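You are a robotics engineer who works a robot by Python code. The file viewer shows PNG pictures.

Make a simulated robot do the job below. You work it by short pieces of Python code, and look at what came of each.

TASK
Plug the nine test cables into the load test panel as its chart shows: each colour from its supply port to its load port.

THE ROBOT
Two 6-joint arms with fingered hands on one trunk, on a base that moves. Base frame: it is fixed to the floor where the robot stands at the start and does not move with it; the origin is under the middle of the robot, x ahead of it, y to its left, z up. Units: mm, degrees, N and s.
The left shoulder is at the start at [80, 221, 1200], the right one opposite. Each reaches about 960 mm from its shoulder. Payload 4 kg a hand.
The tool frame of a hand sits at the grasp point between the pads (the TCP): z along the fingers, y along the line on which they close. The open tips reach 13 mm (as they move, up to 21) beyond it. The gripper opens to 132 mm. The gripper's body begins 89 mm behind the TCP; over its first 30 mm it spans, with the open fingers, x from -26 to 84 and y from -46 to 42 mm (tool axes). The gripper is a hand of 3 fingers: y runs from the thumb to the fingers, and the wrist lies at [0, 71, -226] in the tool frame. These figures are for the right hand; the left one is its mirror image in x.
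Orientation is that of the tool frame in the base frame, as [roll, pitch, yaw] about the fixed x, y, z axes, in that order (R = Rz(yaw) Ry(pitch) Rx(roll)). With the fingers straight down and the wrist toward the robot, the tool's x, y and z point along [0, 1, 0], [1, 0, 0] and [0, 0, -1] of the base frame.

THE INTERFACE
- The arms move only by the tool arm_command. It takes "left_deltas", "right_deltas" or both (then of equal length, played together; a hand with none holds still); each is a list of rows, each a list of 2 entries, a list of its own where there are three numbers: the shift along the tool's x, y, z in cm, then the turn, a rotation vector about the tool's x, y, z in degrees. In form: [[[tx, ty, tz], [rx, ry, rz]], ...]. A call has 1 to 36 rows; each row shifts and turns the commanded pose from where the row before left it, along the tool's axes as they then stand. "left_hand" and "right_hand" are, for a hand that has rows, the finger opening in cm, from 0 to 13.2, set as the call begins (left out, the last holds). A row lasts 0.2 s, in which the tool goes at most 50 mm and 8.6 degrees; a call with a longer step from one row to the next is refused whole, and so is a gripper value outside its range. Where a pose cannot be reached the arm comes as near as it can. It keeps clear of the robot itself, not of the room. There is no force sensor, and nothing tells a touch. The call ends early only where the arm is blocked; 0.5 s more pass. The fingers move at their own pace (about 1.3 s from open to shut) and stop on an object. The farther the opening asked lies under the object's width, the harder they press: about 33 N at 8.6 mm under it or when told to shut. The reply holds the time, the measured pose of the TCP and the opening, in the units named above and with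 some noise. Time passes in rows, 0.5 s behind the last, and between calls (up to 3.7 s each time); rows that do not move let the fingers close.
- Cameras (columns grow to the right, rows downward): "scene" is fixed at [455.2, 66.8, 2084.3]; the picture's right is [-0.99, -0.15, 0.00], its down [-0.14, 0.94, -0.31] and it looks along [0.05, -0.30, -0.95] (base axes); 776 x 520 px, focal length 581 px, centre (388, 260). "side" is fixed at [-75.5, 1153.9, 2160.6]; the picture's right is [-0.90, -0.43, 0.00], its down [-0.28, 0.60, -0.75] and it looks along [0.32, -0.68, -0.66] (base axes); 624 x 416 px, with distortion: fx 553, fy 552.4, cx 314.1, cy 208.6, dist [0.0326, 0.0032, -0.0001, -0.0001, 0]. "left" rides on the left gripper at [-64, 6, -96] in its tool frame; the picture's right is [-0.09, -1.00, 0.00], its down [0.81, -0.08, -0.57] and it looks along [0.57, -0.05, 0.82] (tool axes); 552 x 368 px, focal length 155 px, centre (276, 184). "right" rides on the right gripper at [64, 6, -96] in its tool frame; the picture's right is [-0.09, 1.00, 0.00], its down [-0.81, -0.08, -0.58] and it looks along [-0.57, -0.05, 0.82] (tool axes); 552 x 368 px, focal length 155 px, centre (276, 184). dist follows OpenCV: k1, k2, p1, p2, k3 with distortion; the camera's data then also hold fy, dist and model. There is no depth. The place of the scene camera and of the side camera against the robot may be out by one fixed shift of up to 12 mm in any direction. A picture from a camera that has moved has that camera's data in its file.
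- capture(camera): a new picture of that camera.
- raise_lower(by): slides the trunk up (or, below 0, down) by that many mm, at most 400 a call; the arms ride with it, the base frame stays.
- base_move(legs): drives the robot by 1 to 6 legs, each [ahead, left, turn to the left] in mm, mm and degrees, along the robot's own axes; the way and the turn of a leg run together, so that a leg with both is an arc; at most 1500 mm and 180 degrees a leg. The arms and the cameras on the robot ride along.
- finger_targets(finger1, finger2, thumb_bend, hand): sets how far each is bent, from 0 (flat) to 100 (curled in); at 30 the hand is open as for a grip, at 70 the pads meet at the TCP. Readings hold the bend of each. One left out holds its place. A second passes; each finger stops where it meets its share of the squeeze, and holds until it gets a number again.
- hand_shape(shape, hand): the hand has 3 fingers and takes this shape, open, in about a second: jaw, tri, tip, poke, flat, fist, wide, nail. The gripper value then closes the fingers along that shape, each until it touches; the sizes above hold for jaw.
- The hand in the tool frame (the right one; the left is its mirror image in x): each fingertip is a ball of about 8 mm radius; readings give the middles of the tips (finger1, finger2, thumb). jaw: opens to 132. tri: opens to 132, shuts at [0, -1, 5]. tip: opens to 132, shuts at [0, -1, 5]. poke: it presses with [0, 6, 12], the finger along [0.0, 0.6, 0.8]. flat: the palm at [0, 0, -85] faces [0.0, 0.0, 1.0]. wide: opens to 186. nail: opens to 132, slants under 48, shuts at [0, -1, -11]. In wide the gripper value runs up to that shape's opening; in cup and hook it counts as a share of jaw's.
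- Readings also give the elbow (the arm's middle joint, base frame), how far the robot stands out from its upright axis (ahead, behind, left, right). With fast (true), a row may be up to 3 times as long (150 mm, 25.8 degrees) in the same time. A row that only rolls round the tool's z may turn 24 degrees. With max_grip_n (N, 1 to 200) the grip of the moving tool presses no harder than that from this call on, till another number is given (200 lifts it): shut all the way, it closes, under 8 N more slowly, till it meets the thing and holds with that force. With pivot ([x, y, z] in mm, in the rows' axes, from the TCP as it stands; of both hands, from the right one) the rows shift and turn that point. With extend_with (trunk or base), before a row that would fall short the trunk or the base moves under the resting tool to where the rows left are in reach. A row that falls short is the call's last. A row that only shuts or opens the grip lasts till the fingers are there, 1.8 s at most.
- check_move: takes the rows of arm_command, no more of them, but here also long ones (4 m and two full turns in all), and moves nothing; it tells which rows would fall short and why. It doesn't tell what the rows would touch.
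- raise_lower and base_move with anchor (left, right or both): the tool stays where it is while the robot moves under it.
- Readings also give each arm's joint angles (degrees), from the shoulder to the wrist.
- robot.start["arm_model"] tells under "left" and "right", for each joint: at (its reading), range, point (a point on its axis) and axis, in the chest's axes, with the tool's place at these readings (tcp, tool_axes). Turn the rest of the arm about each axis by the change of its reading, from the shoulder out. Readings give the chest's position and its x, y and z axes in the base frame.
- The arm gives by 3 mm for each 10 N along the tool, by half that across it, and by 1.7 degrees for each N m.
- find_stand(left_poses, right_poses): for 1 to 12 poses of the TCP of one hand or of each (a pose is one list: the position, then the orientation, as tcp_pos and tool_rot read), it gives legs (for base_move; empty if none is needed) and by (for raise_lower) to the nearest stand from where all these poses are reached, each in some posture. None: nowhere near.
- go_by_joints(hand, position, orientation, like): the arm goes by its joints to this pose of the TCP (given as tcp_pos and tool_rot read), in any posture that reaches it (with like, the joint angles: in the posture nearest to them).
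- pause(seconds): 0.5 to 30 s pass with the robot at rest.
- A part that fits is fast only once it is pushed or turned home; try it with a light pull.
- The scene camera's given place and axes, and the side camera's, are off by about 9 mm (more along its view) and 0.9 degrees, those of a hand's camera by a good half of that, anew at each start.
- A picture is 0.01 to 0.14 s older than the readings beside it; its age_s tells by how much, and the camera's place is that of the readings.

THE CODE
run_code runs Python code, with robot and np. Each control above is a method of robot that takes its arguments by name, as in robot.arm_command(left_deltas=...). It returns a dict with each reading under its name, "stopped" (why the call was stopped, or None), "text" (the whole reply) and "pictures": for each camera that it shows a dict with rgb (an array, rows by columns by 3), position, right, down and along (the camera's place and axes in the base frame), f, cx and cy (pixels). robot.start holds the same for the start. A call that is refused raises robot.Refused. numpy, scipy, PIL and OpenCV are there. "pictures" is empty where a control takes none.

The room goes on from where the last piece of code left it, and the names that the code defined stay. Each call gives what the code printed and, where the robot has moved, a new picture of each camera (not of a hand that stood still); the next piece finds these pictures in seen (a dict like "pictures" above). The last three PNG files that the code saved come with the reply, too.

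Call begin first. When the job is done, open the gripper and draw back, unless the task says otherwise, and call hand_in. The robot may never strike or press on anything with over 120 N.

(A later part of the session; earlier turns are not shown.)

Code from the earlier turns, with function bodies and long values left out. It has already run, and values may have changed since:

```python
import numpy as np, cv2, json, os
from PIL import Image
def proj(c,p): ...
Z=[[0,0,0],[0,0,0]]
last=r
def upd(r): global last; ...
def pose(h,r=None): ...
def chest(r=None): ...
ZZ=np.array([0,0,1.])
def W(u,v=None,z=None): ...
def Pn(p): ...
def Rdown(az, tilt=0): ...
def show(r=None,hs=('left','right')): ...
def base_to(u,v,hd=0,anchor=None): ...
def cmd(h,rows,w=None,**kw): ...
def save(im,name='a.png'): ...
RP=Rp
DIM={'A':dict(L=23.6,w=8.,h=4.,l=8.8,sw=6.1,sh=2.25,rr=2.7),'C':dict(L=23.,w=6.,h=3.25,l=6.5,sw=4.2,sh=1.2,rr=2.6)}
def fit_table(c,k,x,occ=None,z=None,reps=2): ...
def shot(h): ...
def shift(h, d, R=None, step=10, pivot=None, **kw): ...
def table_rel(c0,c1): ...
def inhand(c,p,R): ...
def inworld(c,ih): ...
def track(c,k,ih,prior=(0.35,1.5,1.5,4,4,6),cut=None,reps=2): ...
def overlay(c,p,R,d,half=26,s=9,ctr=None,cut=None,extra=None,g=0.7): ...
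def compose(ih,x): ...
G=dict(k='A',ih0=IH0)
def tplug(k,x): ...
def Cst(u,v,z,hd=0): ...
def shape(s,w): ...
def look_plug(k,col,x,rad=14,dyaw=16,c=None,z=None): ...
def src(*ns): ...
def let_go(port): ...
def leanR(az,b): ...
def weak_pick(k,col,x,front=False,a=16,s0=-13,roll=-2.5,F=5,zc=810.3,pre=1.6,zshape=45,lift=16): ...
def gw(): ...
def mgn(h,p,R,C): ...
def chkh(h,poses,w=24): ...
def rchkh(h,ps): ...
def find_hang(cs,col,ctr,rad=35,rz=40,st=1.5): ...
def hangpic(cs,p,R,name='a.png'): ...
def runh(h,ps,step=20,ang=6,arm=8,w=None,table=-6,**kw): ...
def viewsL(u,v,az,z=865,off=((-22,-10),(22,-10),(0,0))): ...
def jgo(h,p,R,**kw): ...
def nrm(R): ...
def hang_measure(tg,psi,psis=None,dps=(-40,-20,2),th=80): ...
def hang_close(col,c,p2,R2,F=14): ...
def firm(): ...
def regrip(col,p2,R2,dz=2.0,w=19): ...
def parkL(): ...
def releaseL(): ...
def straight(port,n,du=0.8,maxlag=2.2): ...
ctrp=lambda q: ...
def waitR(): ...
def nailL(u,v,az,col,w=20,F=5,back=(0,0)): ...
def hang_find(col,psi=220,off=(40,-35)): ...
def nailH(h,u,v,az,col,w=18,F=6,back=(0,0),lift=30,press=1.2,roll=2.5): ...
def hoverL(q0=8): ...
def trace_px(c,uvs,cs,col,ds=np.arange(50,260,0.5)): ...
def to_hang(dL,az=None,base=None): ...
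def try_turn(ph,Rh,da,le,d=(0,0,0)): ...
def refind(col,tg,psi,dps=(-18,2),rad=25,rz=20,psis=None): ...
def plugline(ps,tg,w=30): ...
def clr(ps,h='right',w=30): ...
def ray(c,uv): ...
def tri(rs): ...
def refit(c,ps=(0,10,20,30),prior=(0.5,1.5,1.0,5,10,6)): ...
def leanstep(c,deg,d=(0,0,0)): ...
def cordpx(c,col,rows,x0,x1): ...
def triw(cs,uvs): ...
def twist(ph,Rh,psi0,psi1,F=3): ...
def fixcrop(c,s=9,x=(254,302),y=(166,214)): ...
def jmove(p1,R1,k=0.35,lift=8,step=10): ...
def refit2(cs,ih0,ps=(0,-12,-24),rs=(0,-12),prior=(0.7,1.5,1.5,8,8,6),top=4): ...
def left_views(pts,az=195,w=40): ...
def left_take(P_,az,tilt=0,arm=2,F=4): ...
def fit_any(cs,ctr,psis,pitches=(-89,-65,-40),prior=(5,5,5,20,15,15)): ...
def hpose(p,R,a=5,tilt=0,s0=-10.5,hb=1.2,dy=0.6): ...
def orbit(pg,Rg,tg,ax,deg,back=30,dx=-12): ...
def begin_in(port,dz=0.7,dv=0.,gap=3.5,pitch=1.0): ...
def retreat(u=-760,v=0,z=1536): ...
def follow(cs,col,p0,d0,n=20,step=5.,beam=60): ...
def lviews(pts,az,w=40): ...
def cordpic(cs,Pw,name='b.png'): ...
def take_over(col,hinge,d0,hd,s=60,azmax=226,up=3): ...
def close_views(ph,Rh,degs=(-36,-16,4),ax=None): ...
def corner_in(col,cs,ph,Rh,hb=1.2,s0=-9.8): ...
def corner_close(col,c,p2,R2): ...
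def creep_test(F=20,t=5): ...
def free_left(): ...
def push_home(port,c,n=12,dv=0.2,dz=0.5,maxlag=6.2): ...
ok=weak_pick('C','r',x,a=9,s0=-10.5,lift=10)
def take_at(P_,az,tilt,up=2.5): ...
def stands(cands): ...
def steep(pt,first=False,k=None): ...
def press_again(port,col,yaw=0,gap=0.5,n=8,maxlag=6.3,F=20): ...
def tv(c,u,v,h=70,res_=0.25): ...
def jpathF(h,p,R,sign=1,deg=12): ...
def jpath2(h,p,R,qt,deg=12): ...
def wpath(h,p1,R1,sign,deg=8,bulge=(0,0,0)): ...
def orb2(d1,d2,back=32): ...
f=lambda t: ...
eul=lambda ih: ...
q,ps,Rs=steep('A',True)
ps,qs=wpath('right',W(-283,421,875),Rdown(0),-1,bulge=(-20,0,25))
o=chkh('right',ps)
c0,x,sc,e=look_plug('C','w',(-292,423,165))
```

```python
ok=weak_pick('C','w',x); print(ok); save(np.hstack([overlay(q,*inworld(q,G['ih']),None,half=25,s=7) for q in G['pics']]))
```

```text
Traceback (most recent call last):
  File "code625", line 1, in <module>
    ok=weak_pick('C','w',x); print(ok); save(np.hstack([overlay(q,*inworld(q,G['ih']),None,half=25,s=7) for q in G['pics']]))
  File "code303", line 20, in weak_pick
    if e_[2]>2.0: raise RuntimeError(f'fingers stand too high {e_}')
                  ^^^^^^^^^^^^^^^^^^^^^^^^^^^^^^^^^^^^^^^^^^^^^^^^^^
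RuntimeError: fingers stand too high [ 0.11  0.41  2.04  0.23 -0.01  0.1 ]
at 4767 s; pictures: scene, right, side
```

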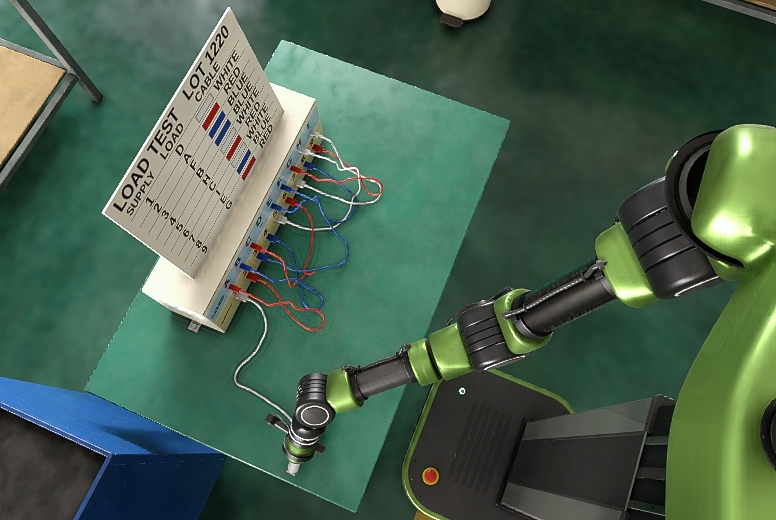

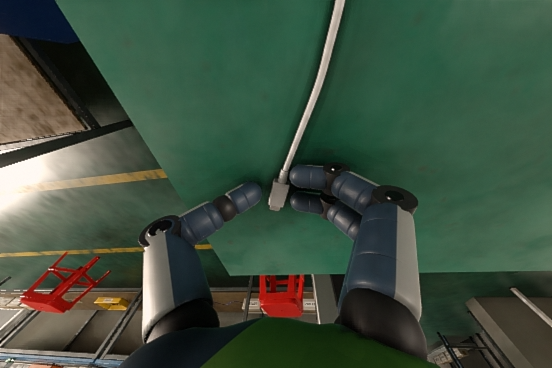

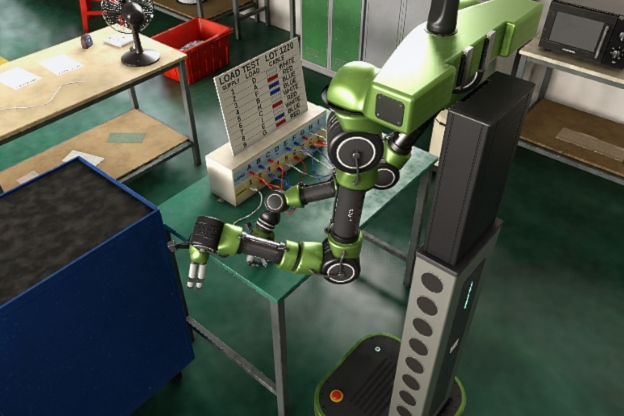

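```python
ca=shot('right'); shift('right',[0,0,-1.0]); cb=table_rel(ca,shot('right')); dz_=(cb['tp']-ca['tp'])[2]; print('moved',dz_,Pn(cb['tp']))
if dz_>-0.4: shift('right',[0,0,0.7])
c1=shot('right'); x1,e1=fit_table(c1,'C',x,reps=2); print(x1,e1)
cmd('right',[Z],w=0,max_grip_n=5); w2=gw(); c2=shot('right'); shift('right',[0,0,16],step=8); c3=shot('right')
ih0=inhand(c1,*tplug('C',x1)); G.clear(); G.update(k='C',col='w',ih0=ih0,front=False)
ih,xx,e=min([track(c3,'C',compose(ih0,np.array([0,dy,0,0,0,yw])),prior=(0.7,2,1.5,5,4,8)) for dy,yw in((0,0),(1,7))],key=lambda t:t[2]); G['ih']=G['fit']=ih; print(w2,gw(),xx,e)
save(np.hstack([overlay(q,*inworld(q,ih),d,half=25,s=7) for q,d in ((c1,None),(c2,None),(c3,None),(c3,DIM['C']))]))
```

```text
moved -0.1916817768034207 [-271.81  426.28  798.54]
[-290.78  427.03  161.97] 0.6150199426182271
6.6 6.5 [ 0.02 -0.22  0.03  2.29 -0.04 -0.61] 0.7643893425083363
at 4771 s; pictures: scene, right, side, a.png
```

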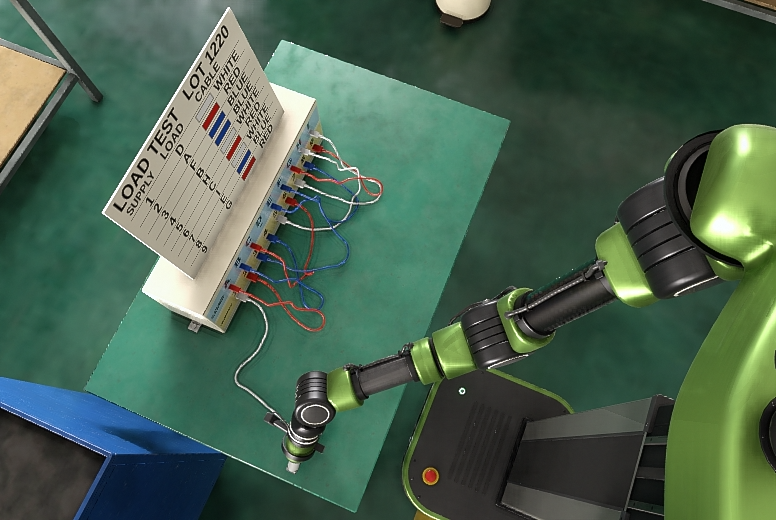

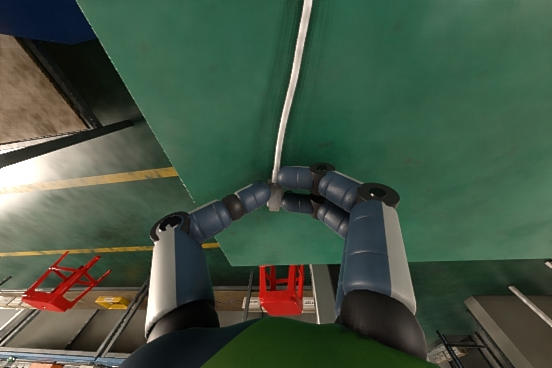

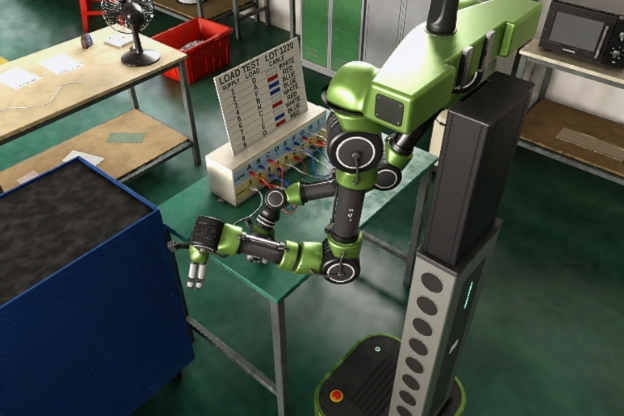

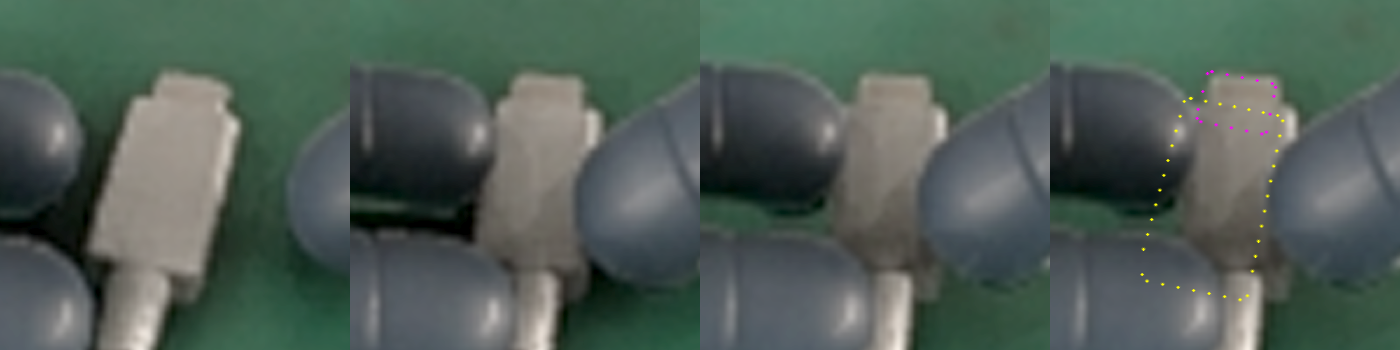

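```python
ih,xx,e=min([track(c3,'C',compose(ih0,np.array([0,dy,0,0,0,yw])),prior=(0.7,2,1.5,5,4,5)) for dy,yw in((-1,8),(-2,10),(-3,8))],key=lambda t:t[2]); G['ih']=G['fit']=ih; print(eul(ih),e)
shift('right',ZZ*12,step=6)
ps,qs=wpath('right',W(-268,318,846),Rdown(50,38),-1,deg=6,bulge=(-8,0,4)); o=chkh('right',ps); print(qs[-1].round(),o,rchkh('right',ps)[:30]); runh('right',ps,step=7,ang=4)
c3=shot('right'); print(gw()); pp,Rp=inworld(c3,G['ih']); print(Pn(pp),Rp[:,0]@RP); save(np.hstack([overlay(c3,pp,Rp,d,half=25,s=7) for d in (None,DIM['C'])]))
```

```text
[ -18.7   -1.1   -5.2  179.7    2.6 -169.6] 0.8682937922761956
[-20.   1.   0.  79.  54. -79.  35.] {'joint': 36, 'table': 9, 'panel': 208, 'arm': 205} every row is in reach
right fi
6.6
[-281.41  307.67  838.98] [-0.66 -0.5  -0.57]
at 4777 s; pictures: scene, right, side, a.png
```

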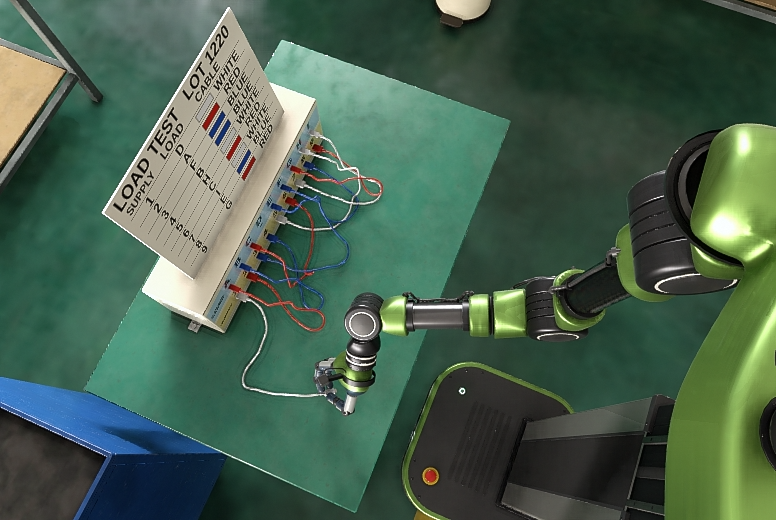

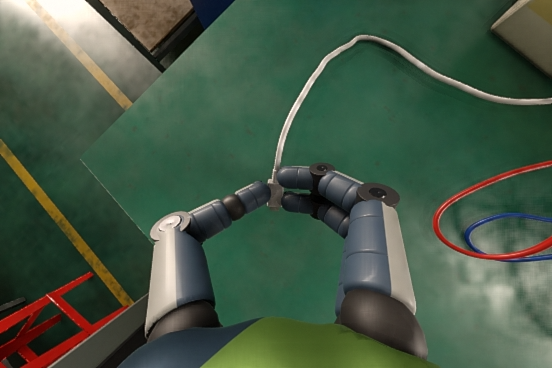

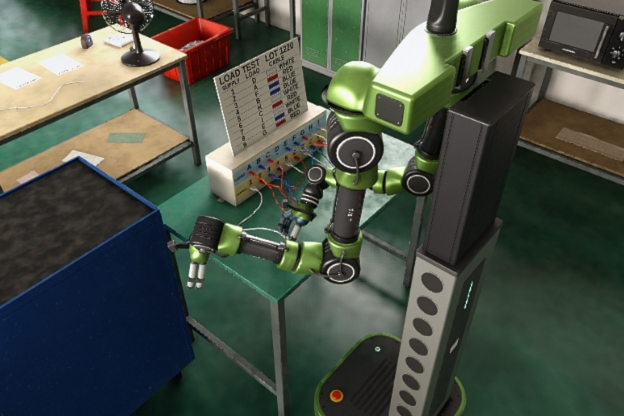

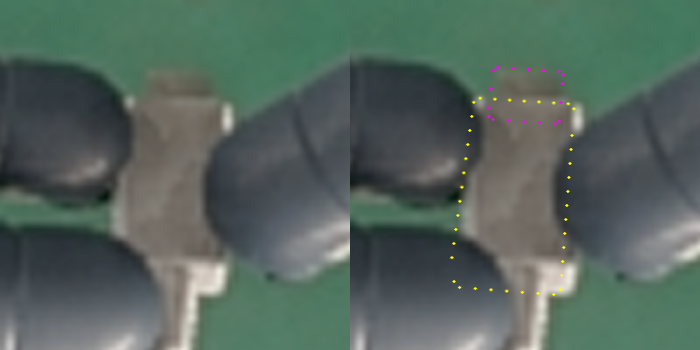

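```python
take_over('w',pp+Rp@[-33,0,0],-Rp[:,0],30); show()
```

```text
cord [-223.3  336.5  902.6] az 170 tilt 0 score -0.23
Traceback (most recent call last):
  File "code628", line 1, in <module>
    take_over('w',pp+Rp@[-33,0,0],-Rp[:,0],30); show()
    ~~~~~~~~~^^^^^^^^^^^^^^^^^^^^^^^^^^^^^^^^^
  File "code522", line 16, in take_over
    RL=Rdown(min(az,azmax),tilt); tgt=Pw[i]-RL[:,2]*up; runh('left',[(tgt-RL[:,2]*22,RL)],step=12,w=24,arm=2); runh('left',[(tgt,RL)],step=8,arm=2); ca=shot('left'); cmd('left',[Z,Z],w=0,max_grip_n=4); cb=shot('left'); cr=shot('right')
                                                        ~~~~^^^^^^^^^^^^^^^^^^^^^^^^^^^^^^^^^^^^^^^^^^^^^^^^^
  File "code372", line 2, in runh
    o=chkh(h,ps); assert o['joint']>=1 and o['panel']>=2 and o['arm']>=arm and o['table']>=table,o
                         ^^^^^^^^^^^^^^^^^^^^^^^^^^^^^^^^^^^^^^^^^^^^^^^^^^^^^^^^^^^^^^^^^^^^^^^
AssertionError: {'joint': 17, 'table': 91, 'panel': 140, 'arm': 1}
at 4783 s; pictures: scene, left, side, b.png
```

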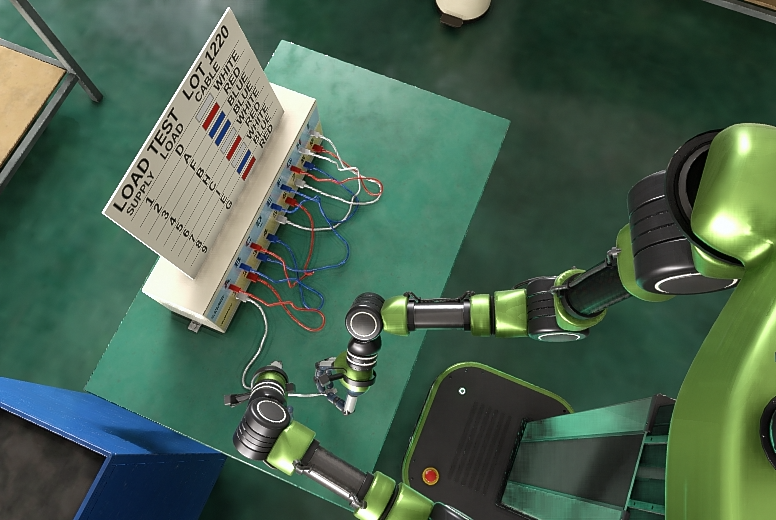

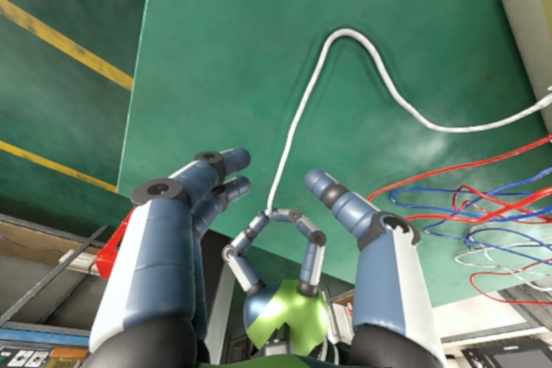

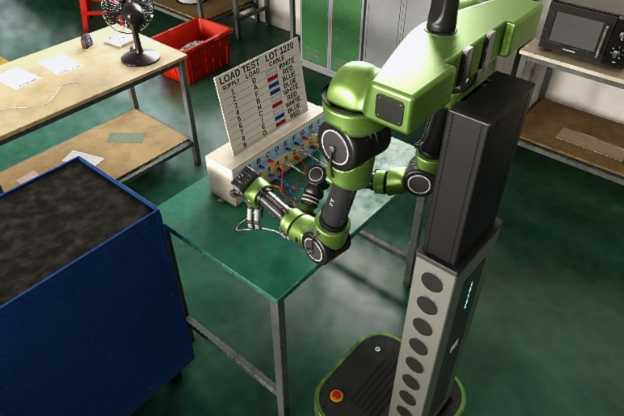

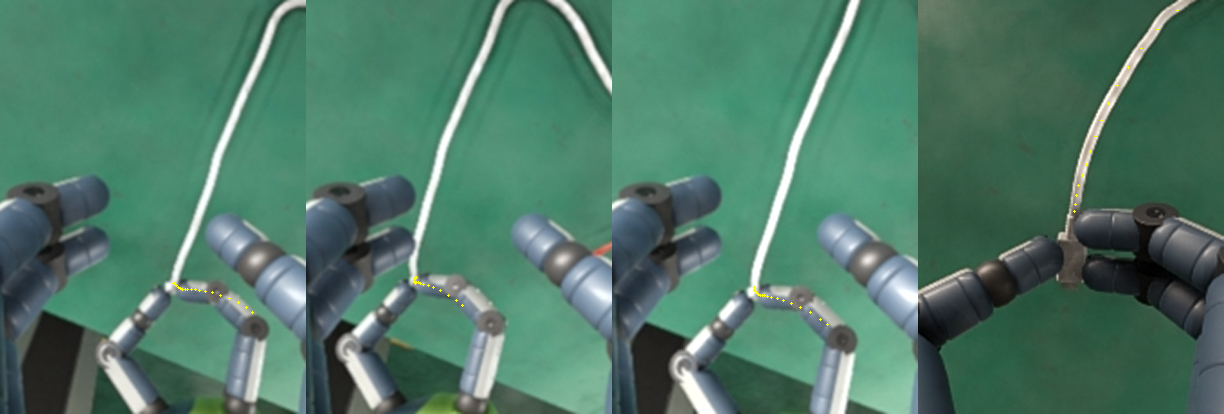

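```python
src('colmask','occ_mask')
hinge=pp+Rp@[-33,0,0]; hd=30; e1=np.array([np.cos(np.radians(hd)),np.sin(np.radians(hd)),0]); e2=np.array([-e1[1],e1[0],0]); m=Pn(hinge)+e1*72
cs=[shot('left')]
for P_ in (m+e2*26+e1*8+[0,0,56],m-e2*26+e1*8+[0,0,56]): runh('left',[(W(P_),Rdown(210))],step=25); cs.append(shot('left'))
def blank(q):
    im=q['rgb'].copy(); y0=int(proj(q,hinge[None])[0,1])-1; im[y0:]=(60,140,100); return dict(q,rgb=im)
Pw,sc=follow([blank(q) for q in cs]+[c3],'w',hinge-Rp[:,0]*6,RP@(e1*0.93+[0,0,0.35]),n=17); print(sc); print(Pn(Pw).round(1)); cordpic(cs+[c3],Pw)
```

```text
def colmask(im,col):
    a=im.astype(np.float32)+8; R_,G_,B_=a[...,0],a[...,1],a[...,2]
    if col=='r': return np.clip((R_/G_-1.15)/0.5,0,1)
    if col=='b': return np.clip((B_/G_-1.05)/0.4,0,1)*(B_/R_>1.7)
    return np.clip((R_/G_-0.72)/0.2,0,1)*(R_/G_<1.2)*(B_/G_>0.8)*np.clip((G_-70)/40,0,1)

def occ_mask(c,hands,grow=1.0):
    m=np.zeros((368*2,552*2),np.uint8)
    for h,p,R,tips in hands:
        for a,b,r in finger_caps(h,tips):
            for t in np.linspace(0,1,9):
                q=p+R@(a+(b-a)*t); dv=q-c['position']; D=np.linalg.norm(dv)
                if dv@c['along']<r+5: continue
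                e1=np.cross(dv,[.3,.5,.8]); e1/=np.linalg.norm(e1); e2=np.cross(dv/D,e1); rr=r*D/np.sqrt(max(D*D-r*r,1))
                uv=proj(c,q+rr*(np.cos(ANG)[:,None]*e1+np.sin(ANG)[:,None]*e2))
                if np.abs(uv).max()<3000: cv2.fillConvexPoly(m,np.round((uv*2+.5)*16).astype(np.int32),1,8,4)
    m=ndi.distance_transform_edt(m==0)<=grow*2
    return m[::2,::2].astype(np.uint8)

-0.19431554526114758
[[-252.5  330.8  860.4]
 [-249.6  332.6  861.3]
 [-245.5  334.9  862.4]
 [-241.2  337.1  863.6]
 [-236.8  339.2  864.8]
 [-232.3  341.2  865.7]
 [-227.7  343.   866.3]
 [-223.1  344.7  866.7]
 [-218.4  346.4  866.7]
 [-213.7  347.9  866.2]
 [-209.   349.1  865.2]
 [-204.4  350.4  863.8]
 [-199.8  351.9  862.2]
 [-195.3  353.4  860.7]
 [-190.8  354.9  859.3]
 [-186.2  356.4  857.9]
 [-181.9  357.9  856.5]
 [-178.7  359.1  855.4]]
at 4785 s; pictures: scene, left, side, b.png
```

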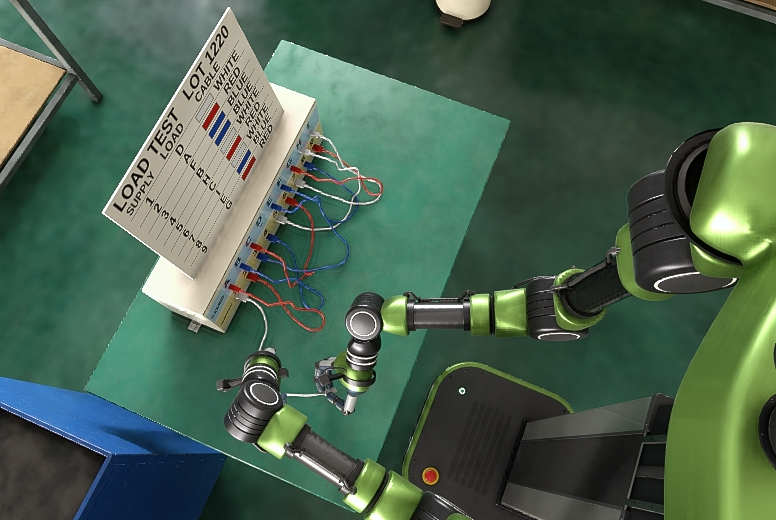

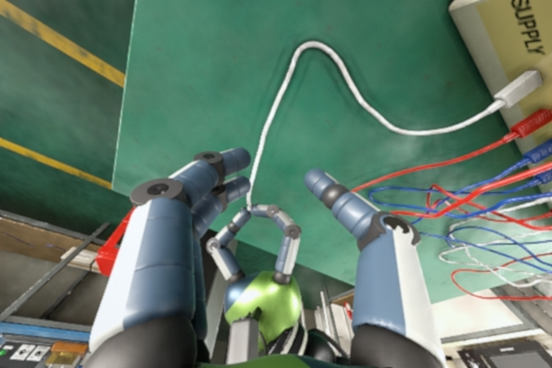

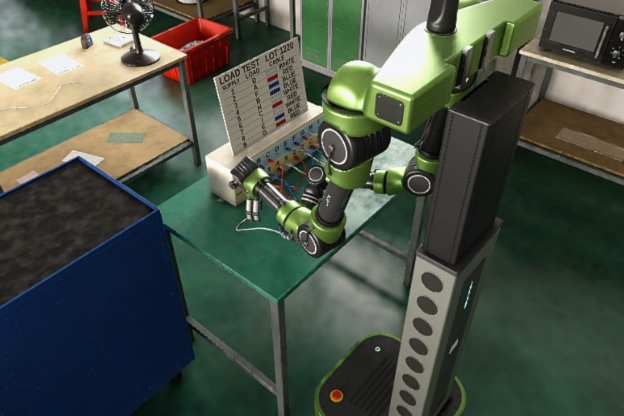

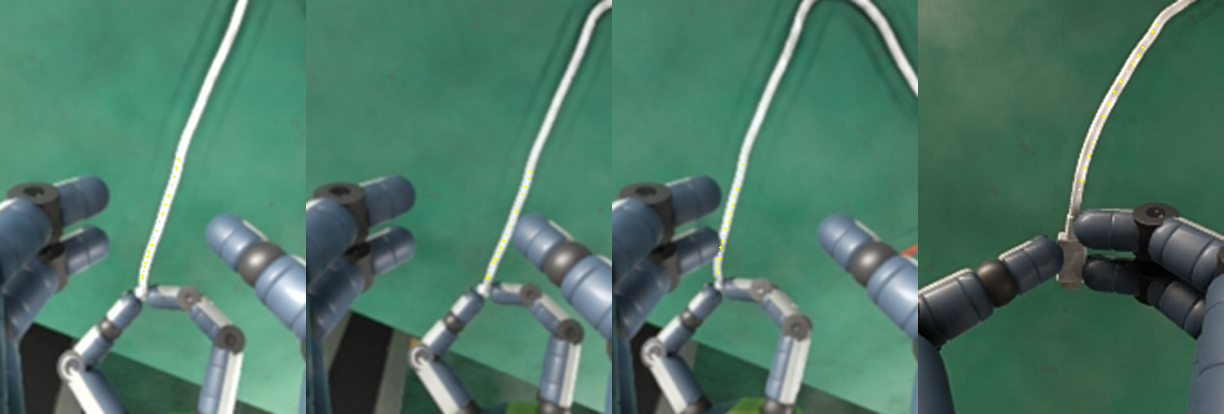

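```python
RL=Rdown(200,15); print(mgn('left',Pw[11],RL,chest())[0],chkh('left',[(Pw[11]-RL[:,2]*45,RL),(Pw[11]-RL[:,2]*2.5,RL)]))
runh('left',[(Pw[11]-RL[:,2]*45,RL)],step=15,arm=2)
take_at(Pn(Pw[11]),200,15,up=3); show()
```

```text
33 {'joint': 28, 'table': 49, 'panel': 118, 'arm': 36}
t 4792.8 stopped None base [127.0, 32.3, -15.0] chest [130.5, 27.7, 1493.0]
  left panel [-202.59  350.62  867.3 ] rot [-179.6, -15.1, -174.8] w 0.0 q [-4.6, 16.1, 0.0, 70.6, 42.6, -82.3, 116.0]
  right panel [-283.51  303.78  873.4 ] rot [179.8, -38.0, 35.0] w 36.4 q [-19.3, -3.6, 0.0, 89.1, 52.9, -82.7, 39.1]
at 4793 s; pictures: scene, right, left, side, a.png
```

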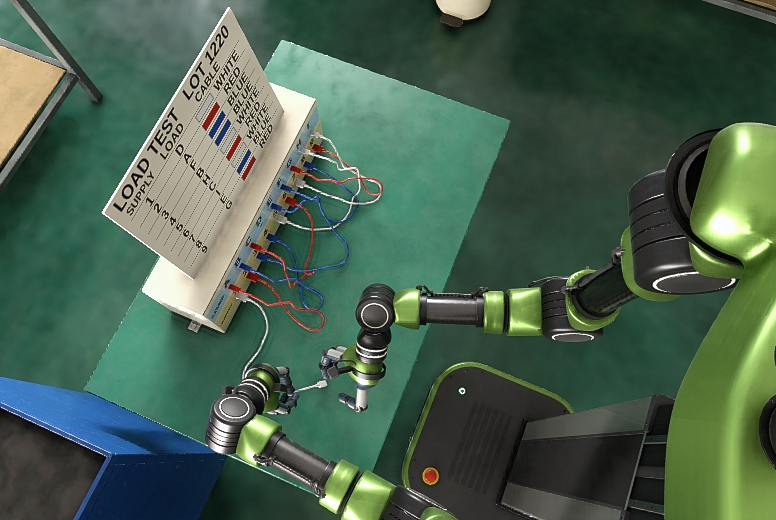

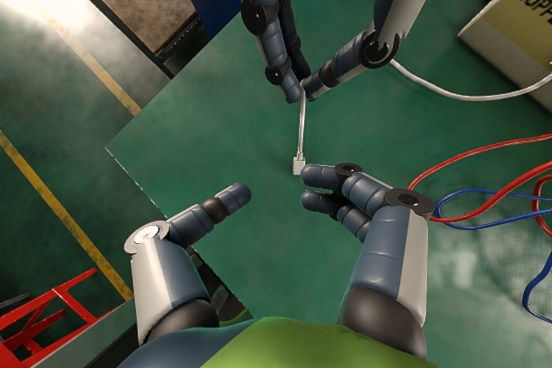

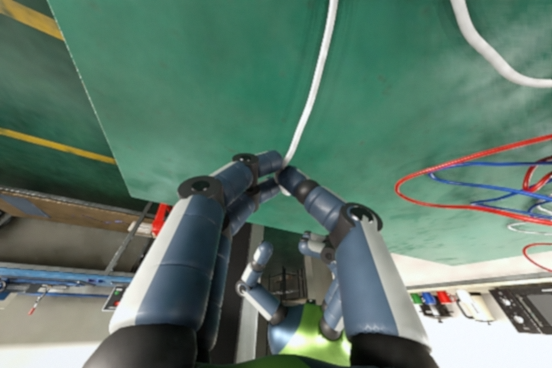

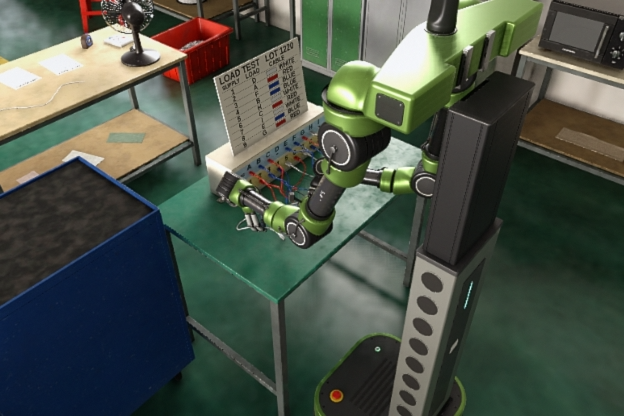

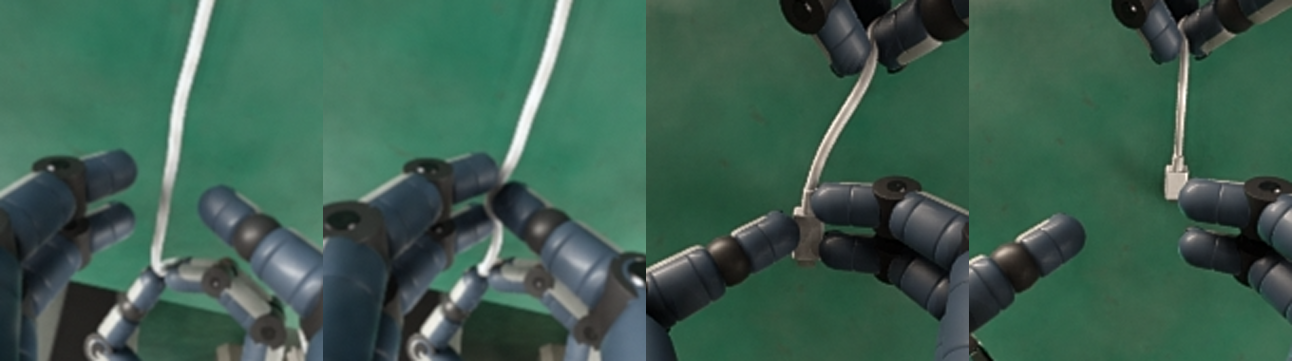

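```python
pr,Rr=pose('right'); runh('right',[(pr+RP@[-40,-40,62],Rr)],step=20,arm=2); shape('jaw',30)
runh('left',[(W(-202,350,935),Rdown(200,10))],step=10,ang=4); upd(robot.pause(seconds=1.5))
cs=[shot('right')]
for P_,az,tl in (((-305,265,890),62,52),((-325,290,890),35,55)):
    runh('right',[(W(P_),Rdown(az,tl))],step=20); cs.append(shot('right'))
save(np.hstack([q['rgb'][:260,130:430] for q in cs]),'a.png')
ctr,s=find_hang(cs,'w',W(-250,305,872),rad=28,rz=28); print(Pn(ctr),s)
ph,Rh=fit_any(cs,ctr,(200,235),pitches=(-80,-55,-35)); hangpic(cs,ph,Rh,'b.png')
```

```text
[-239.  313.  877.] 0.8904569629397956
0.710 [-239.8  313.3  865.1] axis [-0.03 -0.02 -1.  ] normal [-0.69 -0.72  0.04] 226
0.726 [-239.7  313.2  864.9] axis [-0.03 -0.03 -1.  ] normal [-0.7  -0.71  0.04] 225
0.731 [-239.6  313.4  864.8] axis [-0.04 -0.02 -1.  ] normal [-0.69 -0.72  0.04] 227
at 4804 s; pictures: scene, right, left, side, a.png, b.png
```

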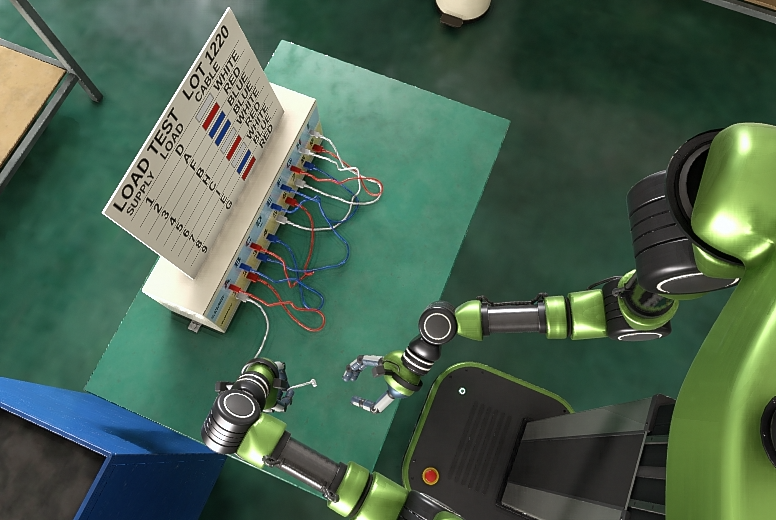

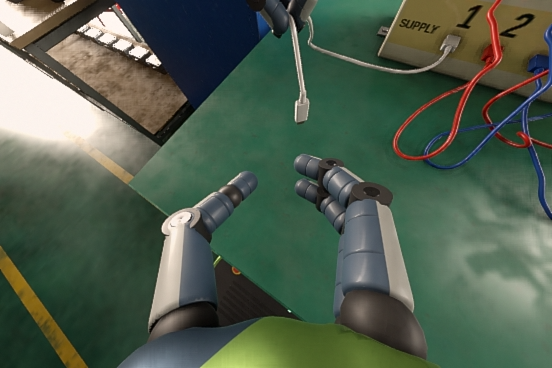

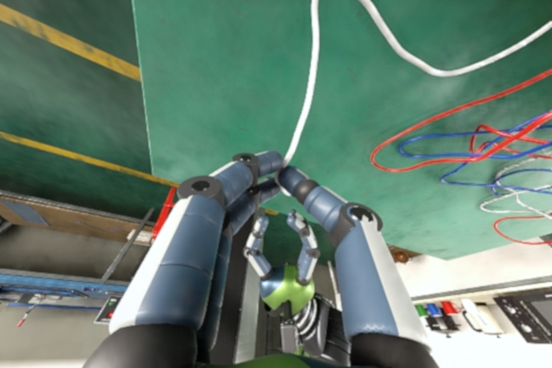

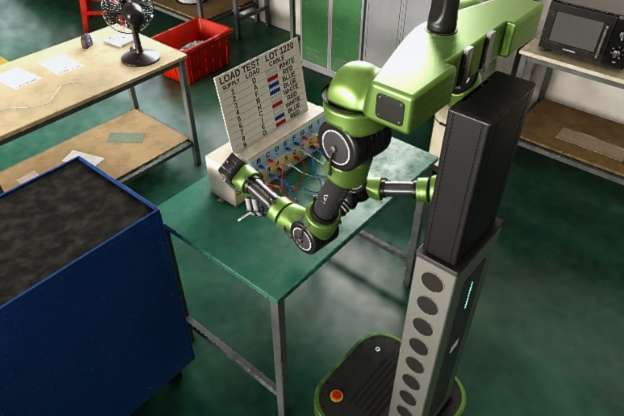

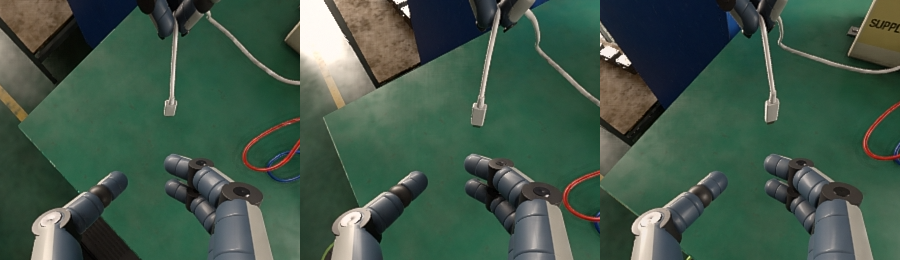

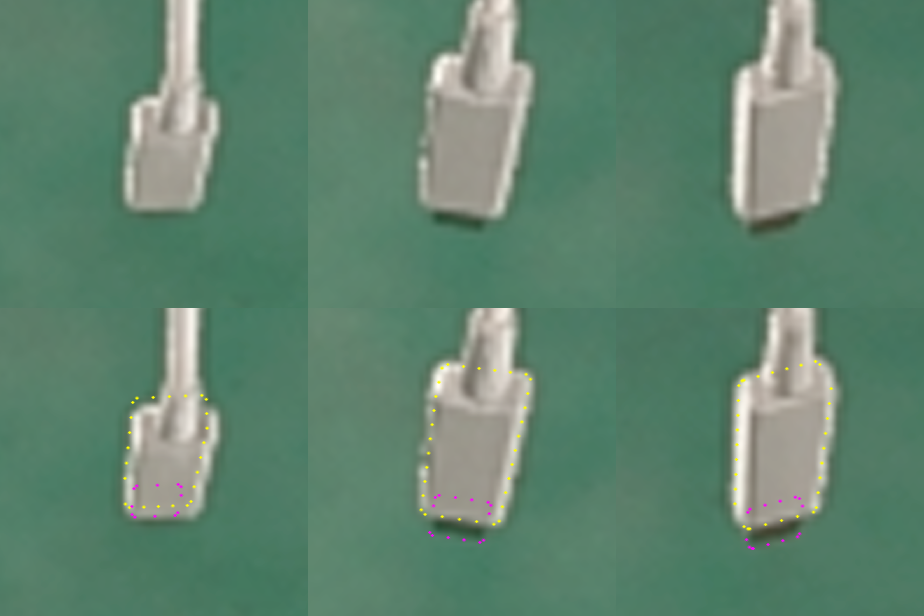

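```python
pl0=pose('left')[0]; shift('left',ZZ*12,step=6); ph=ph+ZZ*12; tg=ph-Rh@[12,0,0]; pg,Rg=hpose(ph,Rh,a=3,s0=-9.8); print(mgn('right',pg,Rg,chest()))
ps,qs=wpath('right',*orbit(pg,Rg,tg,ZZ,-24,back=45),-1); o=chkh('right',ps); print(qs[-1].round(),o,rchkh('right',ps)[:30]); runh('right',ps,step=15,ang=5,w=30)
raw,ph,Rh=close_views(ph,Rh,degs=(-26,20,0))
```

```text
(39, array([-11.46,   0.99,   0.  ,  56.91,  94.98, -75.7 , -32.57]))
[-30. -13.   0.  68. 128. -44. -49.] {'joint': 36, 'table': 46, 'panel': 265, 'arm': 84} every row is in reach
right fi
{'joint': 16, 'table': 37, 'panel': 212, 'arm': 42} every row is in reach
 (39, array([-11.45,   0.98,   0.  ,  56.92,  94.98, -75.71, -32.57]))
[-241.11  311.19  879.04] [-0.04 -0.02 -1.  ] 227 [-1.87  0.51  2.49 -0.23  0.17 -0.2 ] 0.69
at 4812 s; pictures: scene, right, left, side, b.png
```

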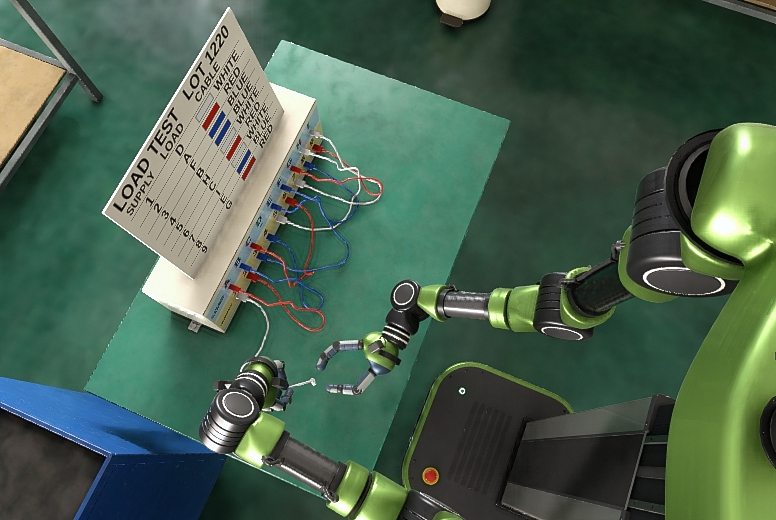

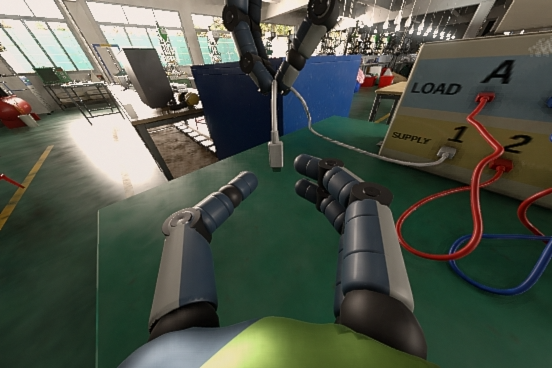

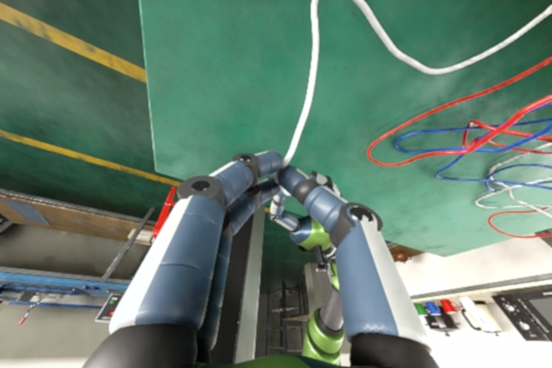

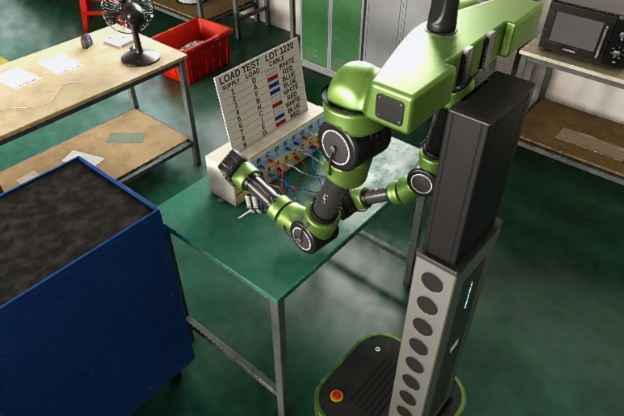

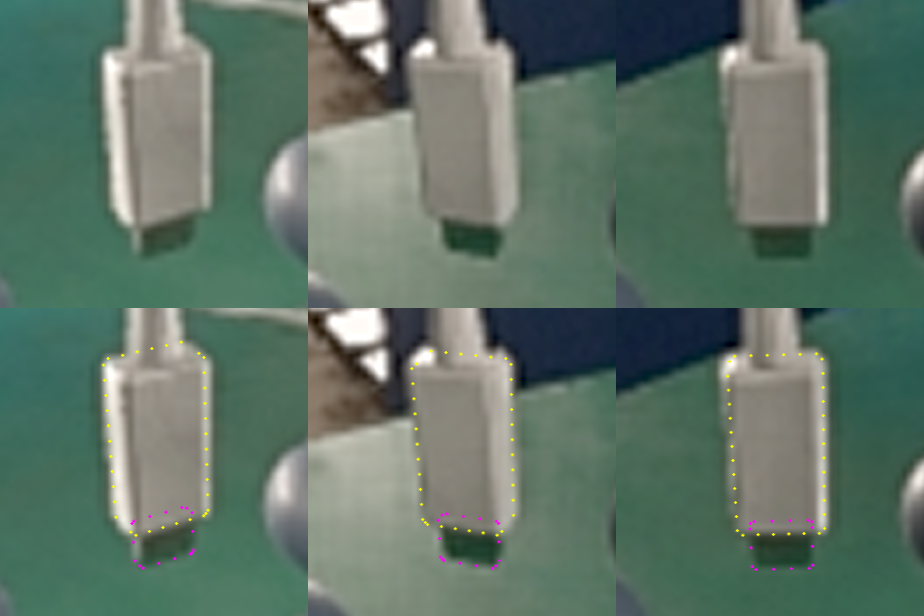

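```python
c,p2,R2=corner_in('w',raw,ph,Rh,hb=1.5,s0=-10)
```

```text
refit [ 0.42  0.12 -0.16  0.52  0.86  0.49] 0.81
err [-0.94  0.93  0.6  -0.19 -0.24 -0.05] moved [ 0.61 -0.38 -0.01 -1.12 -0.48  1.63] 0.86 balls [-29.52  16.68   1.41  -5.73  17.29   0.82 -16.49 -18.18   2.18]
 trim [ 1.51  0.85 -0.03]
 trim [-0.4  -1.17 -0.1 ]
balls [-28.14  17.31   1.47  -4.36  17.82   0.65 -15.52 -18.79   1.74]
at 4818 s; pictures: scene, right, side, a.png
```

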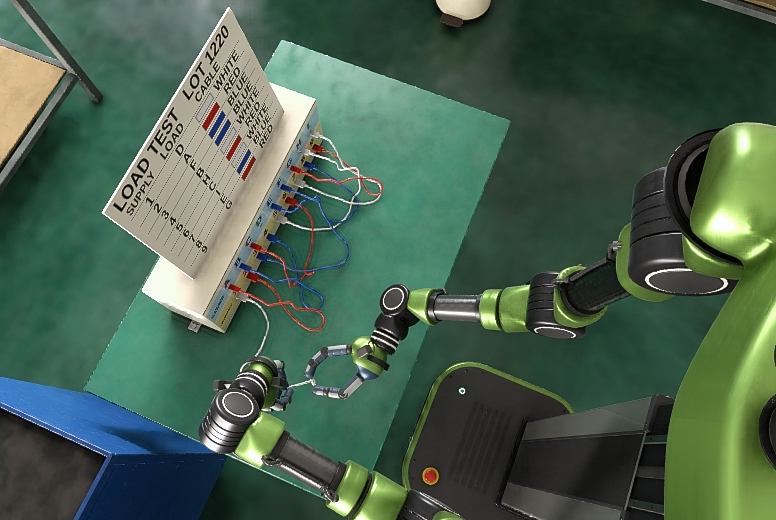

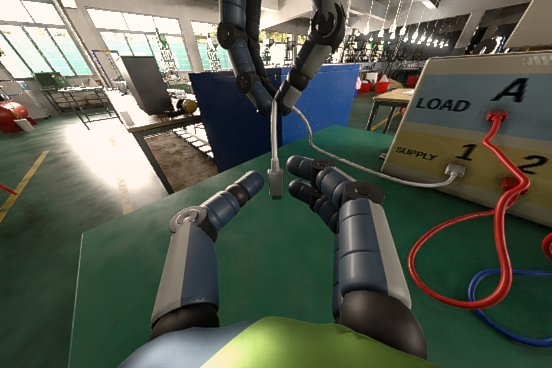

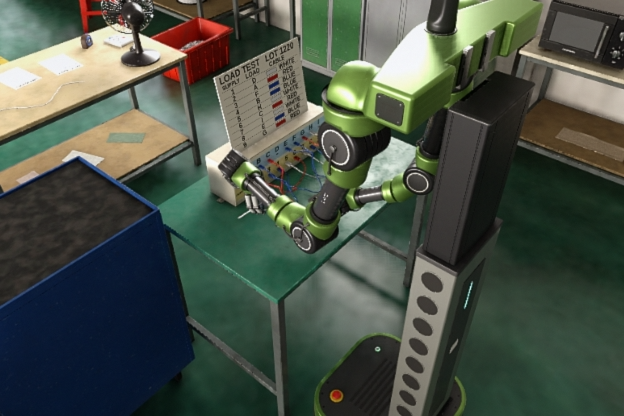

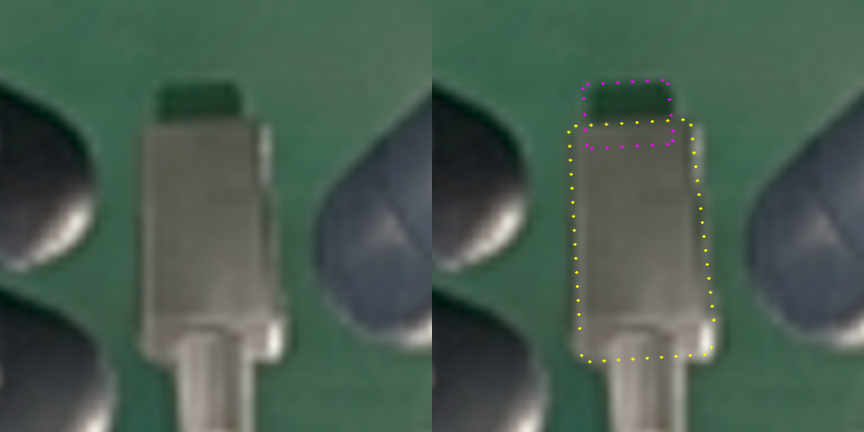

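```python
corner_close('w',c,p2,R2); Image.open('a.png').save('b.png'); print(creep_test(),eul(G['ih']))
```

```text
w 8.2 7.7 fit [ 0.45 -0.41  1.32 -3.63 -0.95 -3.99] 0.88 balls [-29.57   9.47   0.91  -6.09  11.73   0.3  -15.37 -11.9    0.07] tips [ 12.2  11.3   5.4 -11.4  11.3   5.3   0.1 -11.3   4.1]
8.0 9.0 [ 0.14  0.24  0.35  0.79  0.04 -0.61] 0.9 [-29.81   9.02   0.43  -6.35  11.52  -0.2  -15.29 -12.93   0.34]
9.0 8.7 [ 0.06  0.25  0.57  0.36  0.01 -1.25] 0.9
True [ -16.5    0.4    4.2  176.5    2.2 -174. ]
at 4830 s; pictures: scene, right, side, b.png, a.png
```

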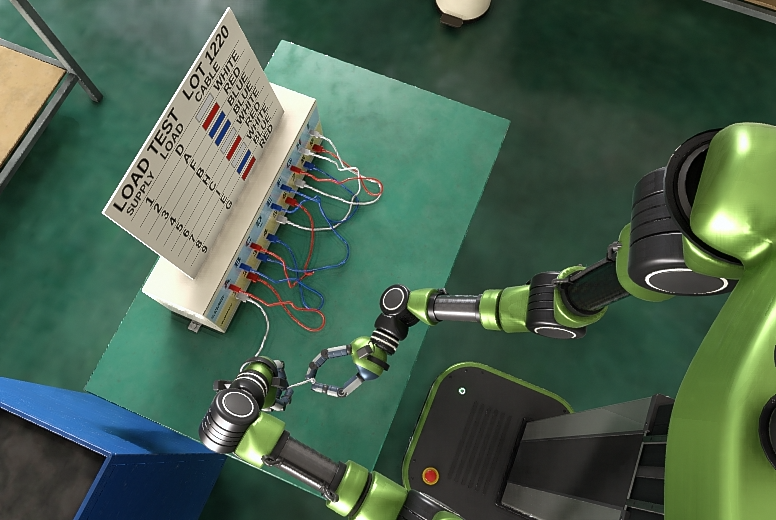

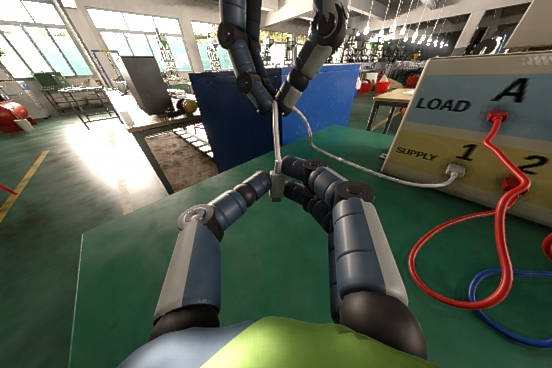

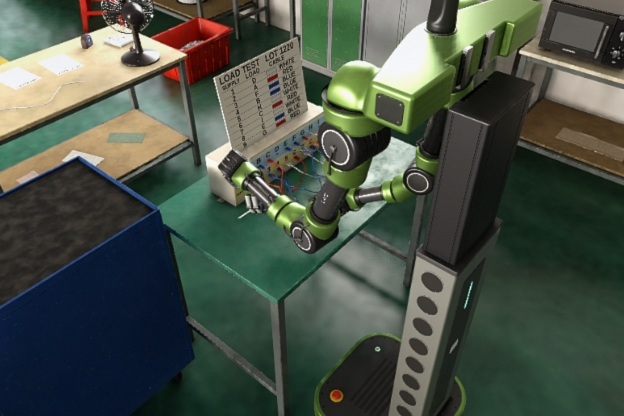

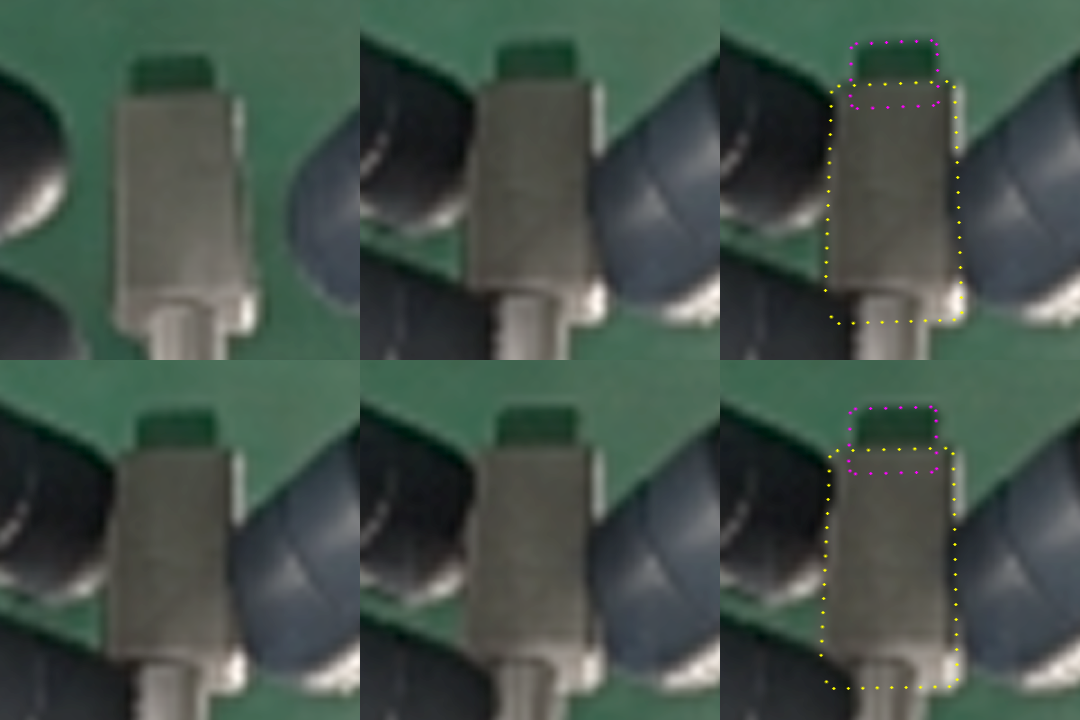

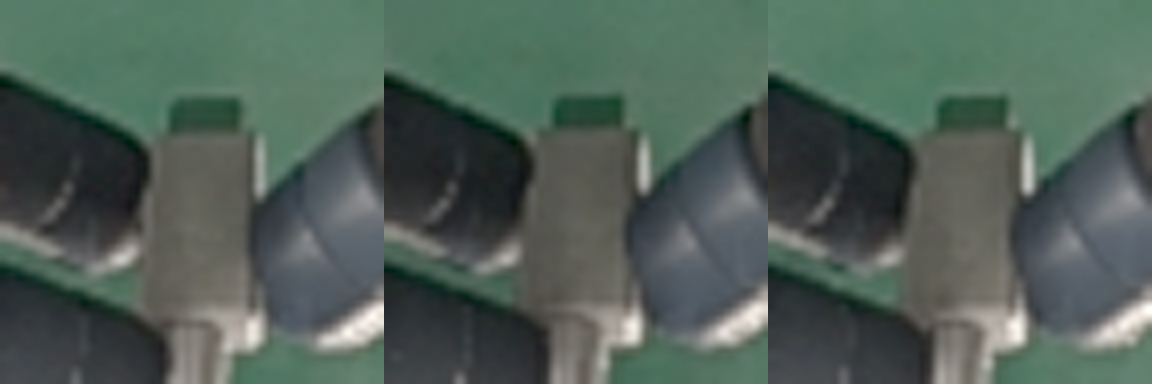

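```python
free_left(); parkL(); c=shot('right'); ih,x,e=track(c,'C',G['ih'],prior=(0.5,1.5,0.8,4,4,6)); print(x,e,gw())
ps,qs=wpath('right',W(-235,290,925),leanR(64,24),-1); o=chkh('right',ps); t_=rchkh('right',ps); print(qs[-1].round(),o,t_[:30])
if o['joint']>3 and 'every' in t_:
    runh('right',ps,step=10,ang=5); c2=shot('right'); ih,x,e=track(c2,'C',G['ih'],prior=(0.5,1.5,0.8,4,4,6)); print(x,e,gw()); save(np.hstack([fixcrop(q,8) for q in (c,c2)]))
```

```text
{'joint': 17, 'table': 180, 'panel': 182, 'arm': 103} [-293.  708.  989.] lowest 989.0
[ 0.29  0.35  0.41  1.03  0.07 -1.32] 0.9815186729625953 8.7
[ -30.   10.    0.   91.   21. -103.   56.] {'joint': 12, 'table': 49, 'panel': 193, 'arm': 267} every row is in reach
right fi
[-0.04  0.41  0.64  0.08  1.53 -1.74] 0.6214767038821707 8.6
at 4842 s; pictures: scene, right, left, side, b.png, a.png
```

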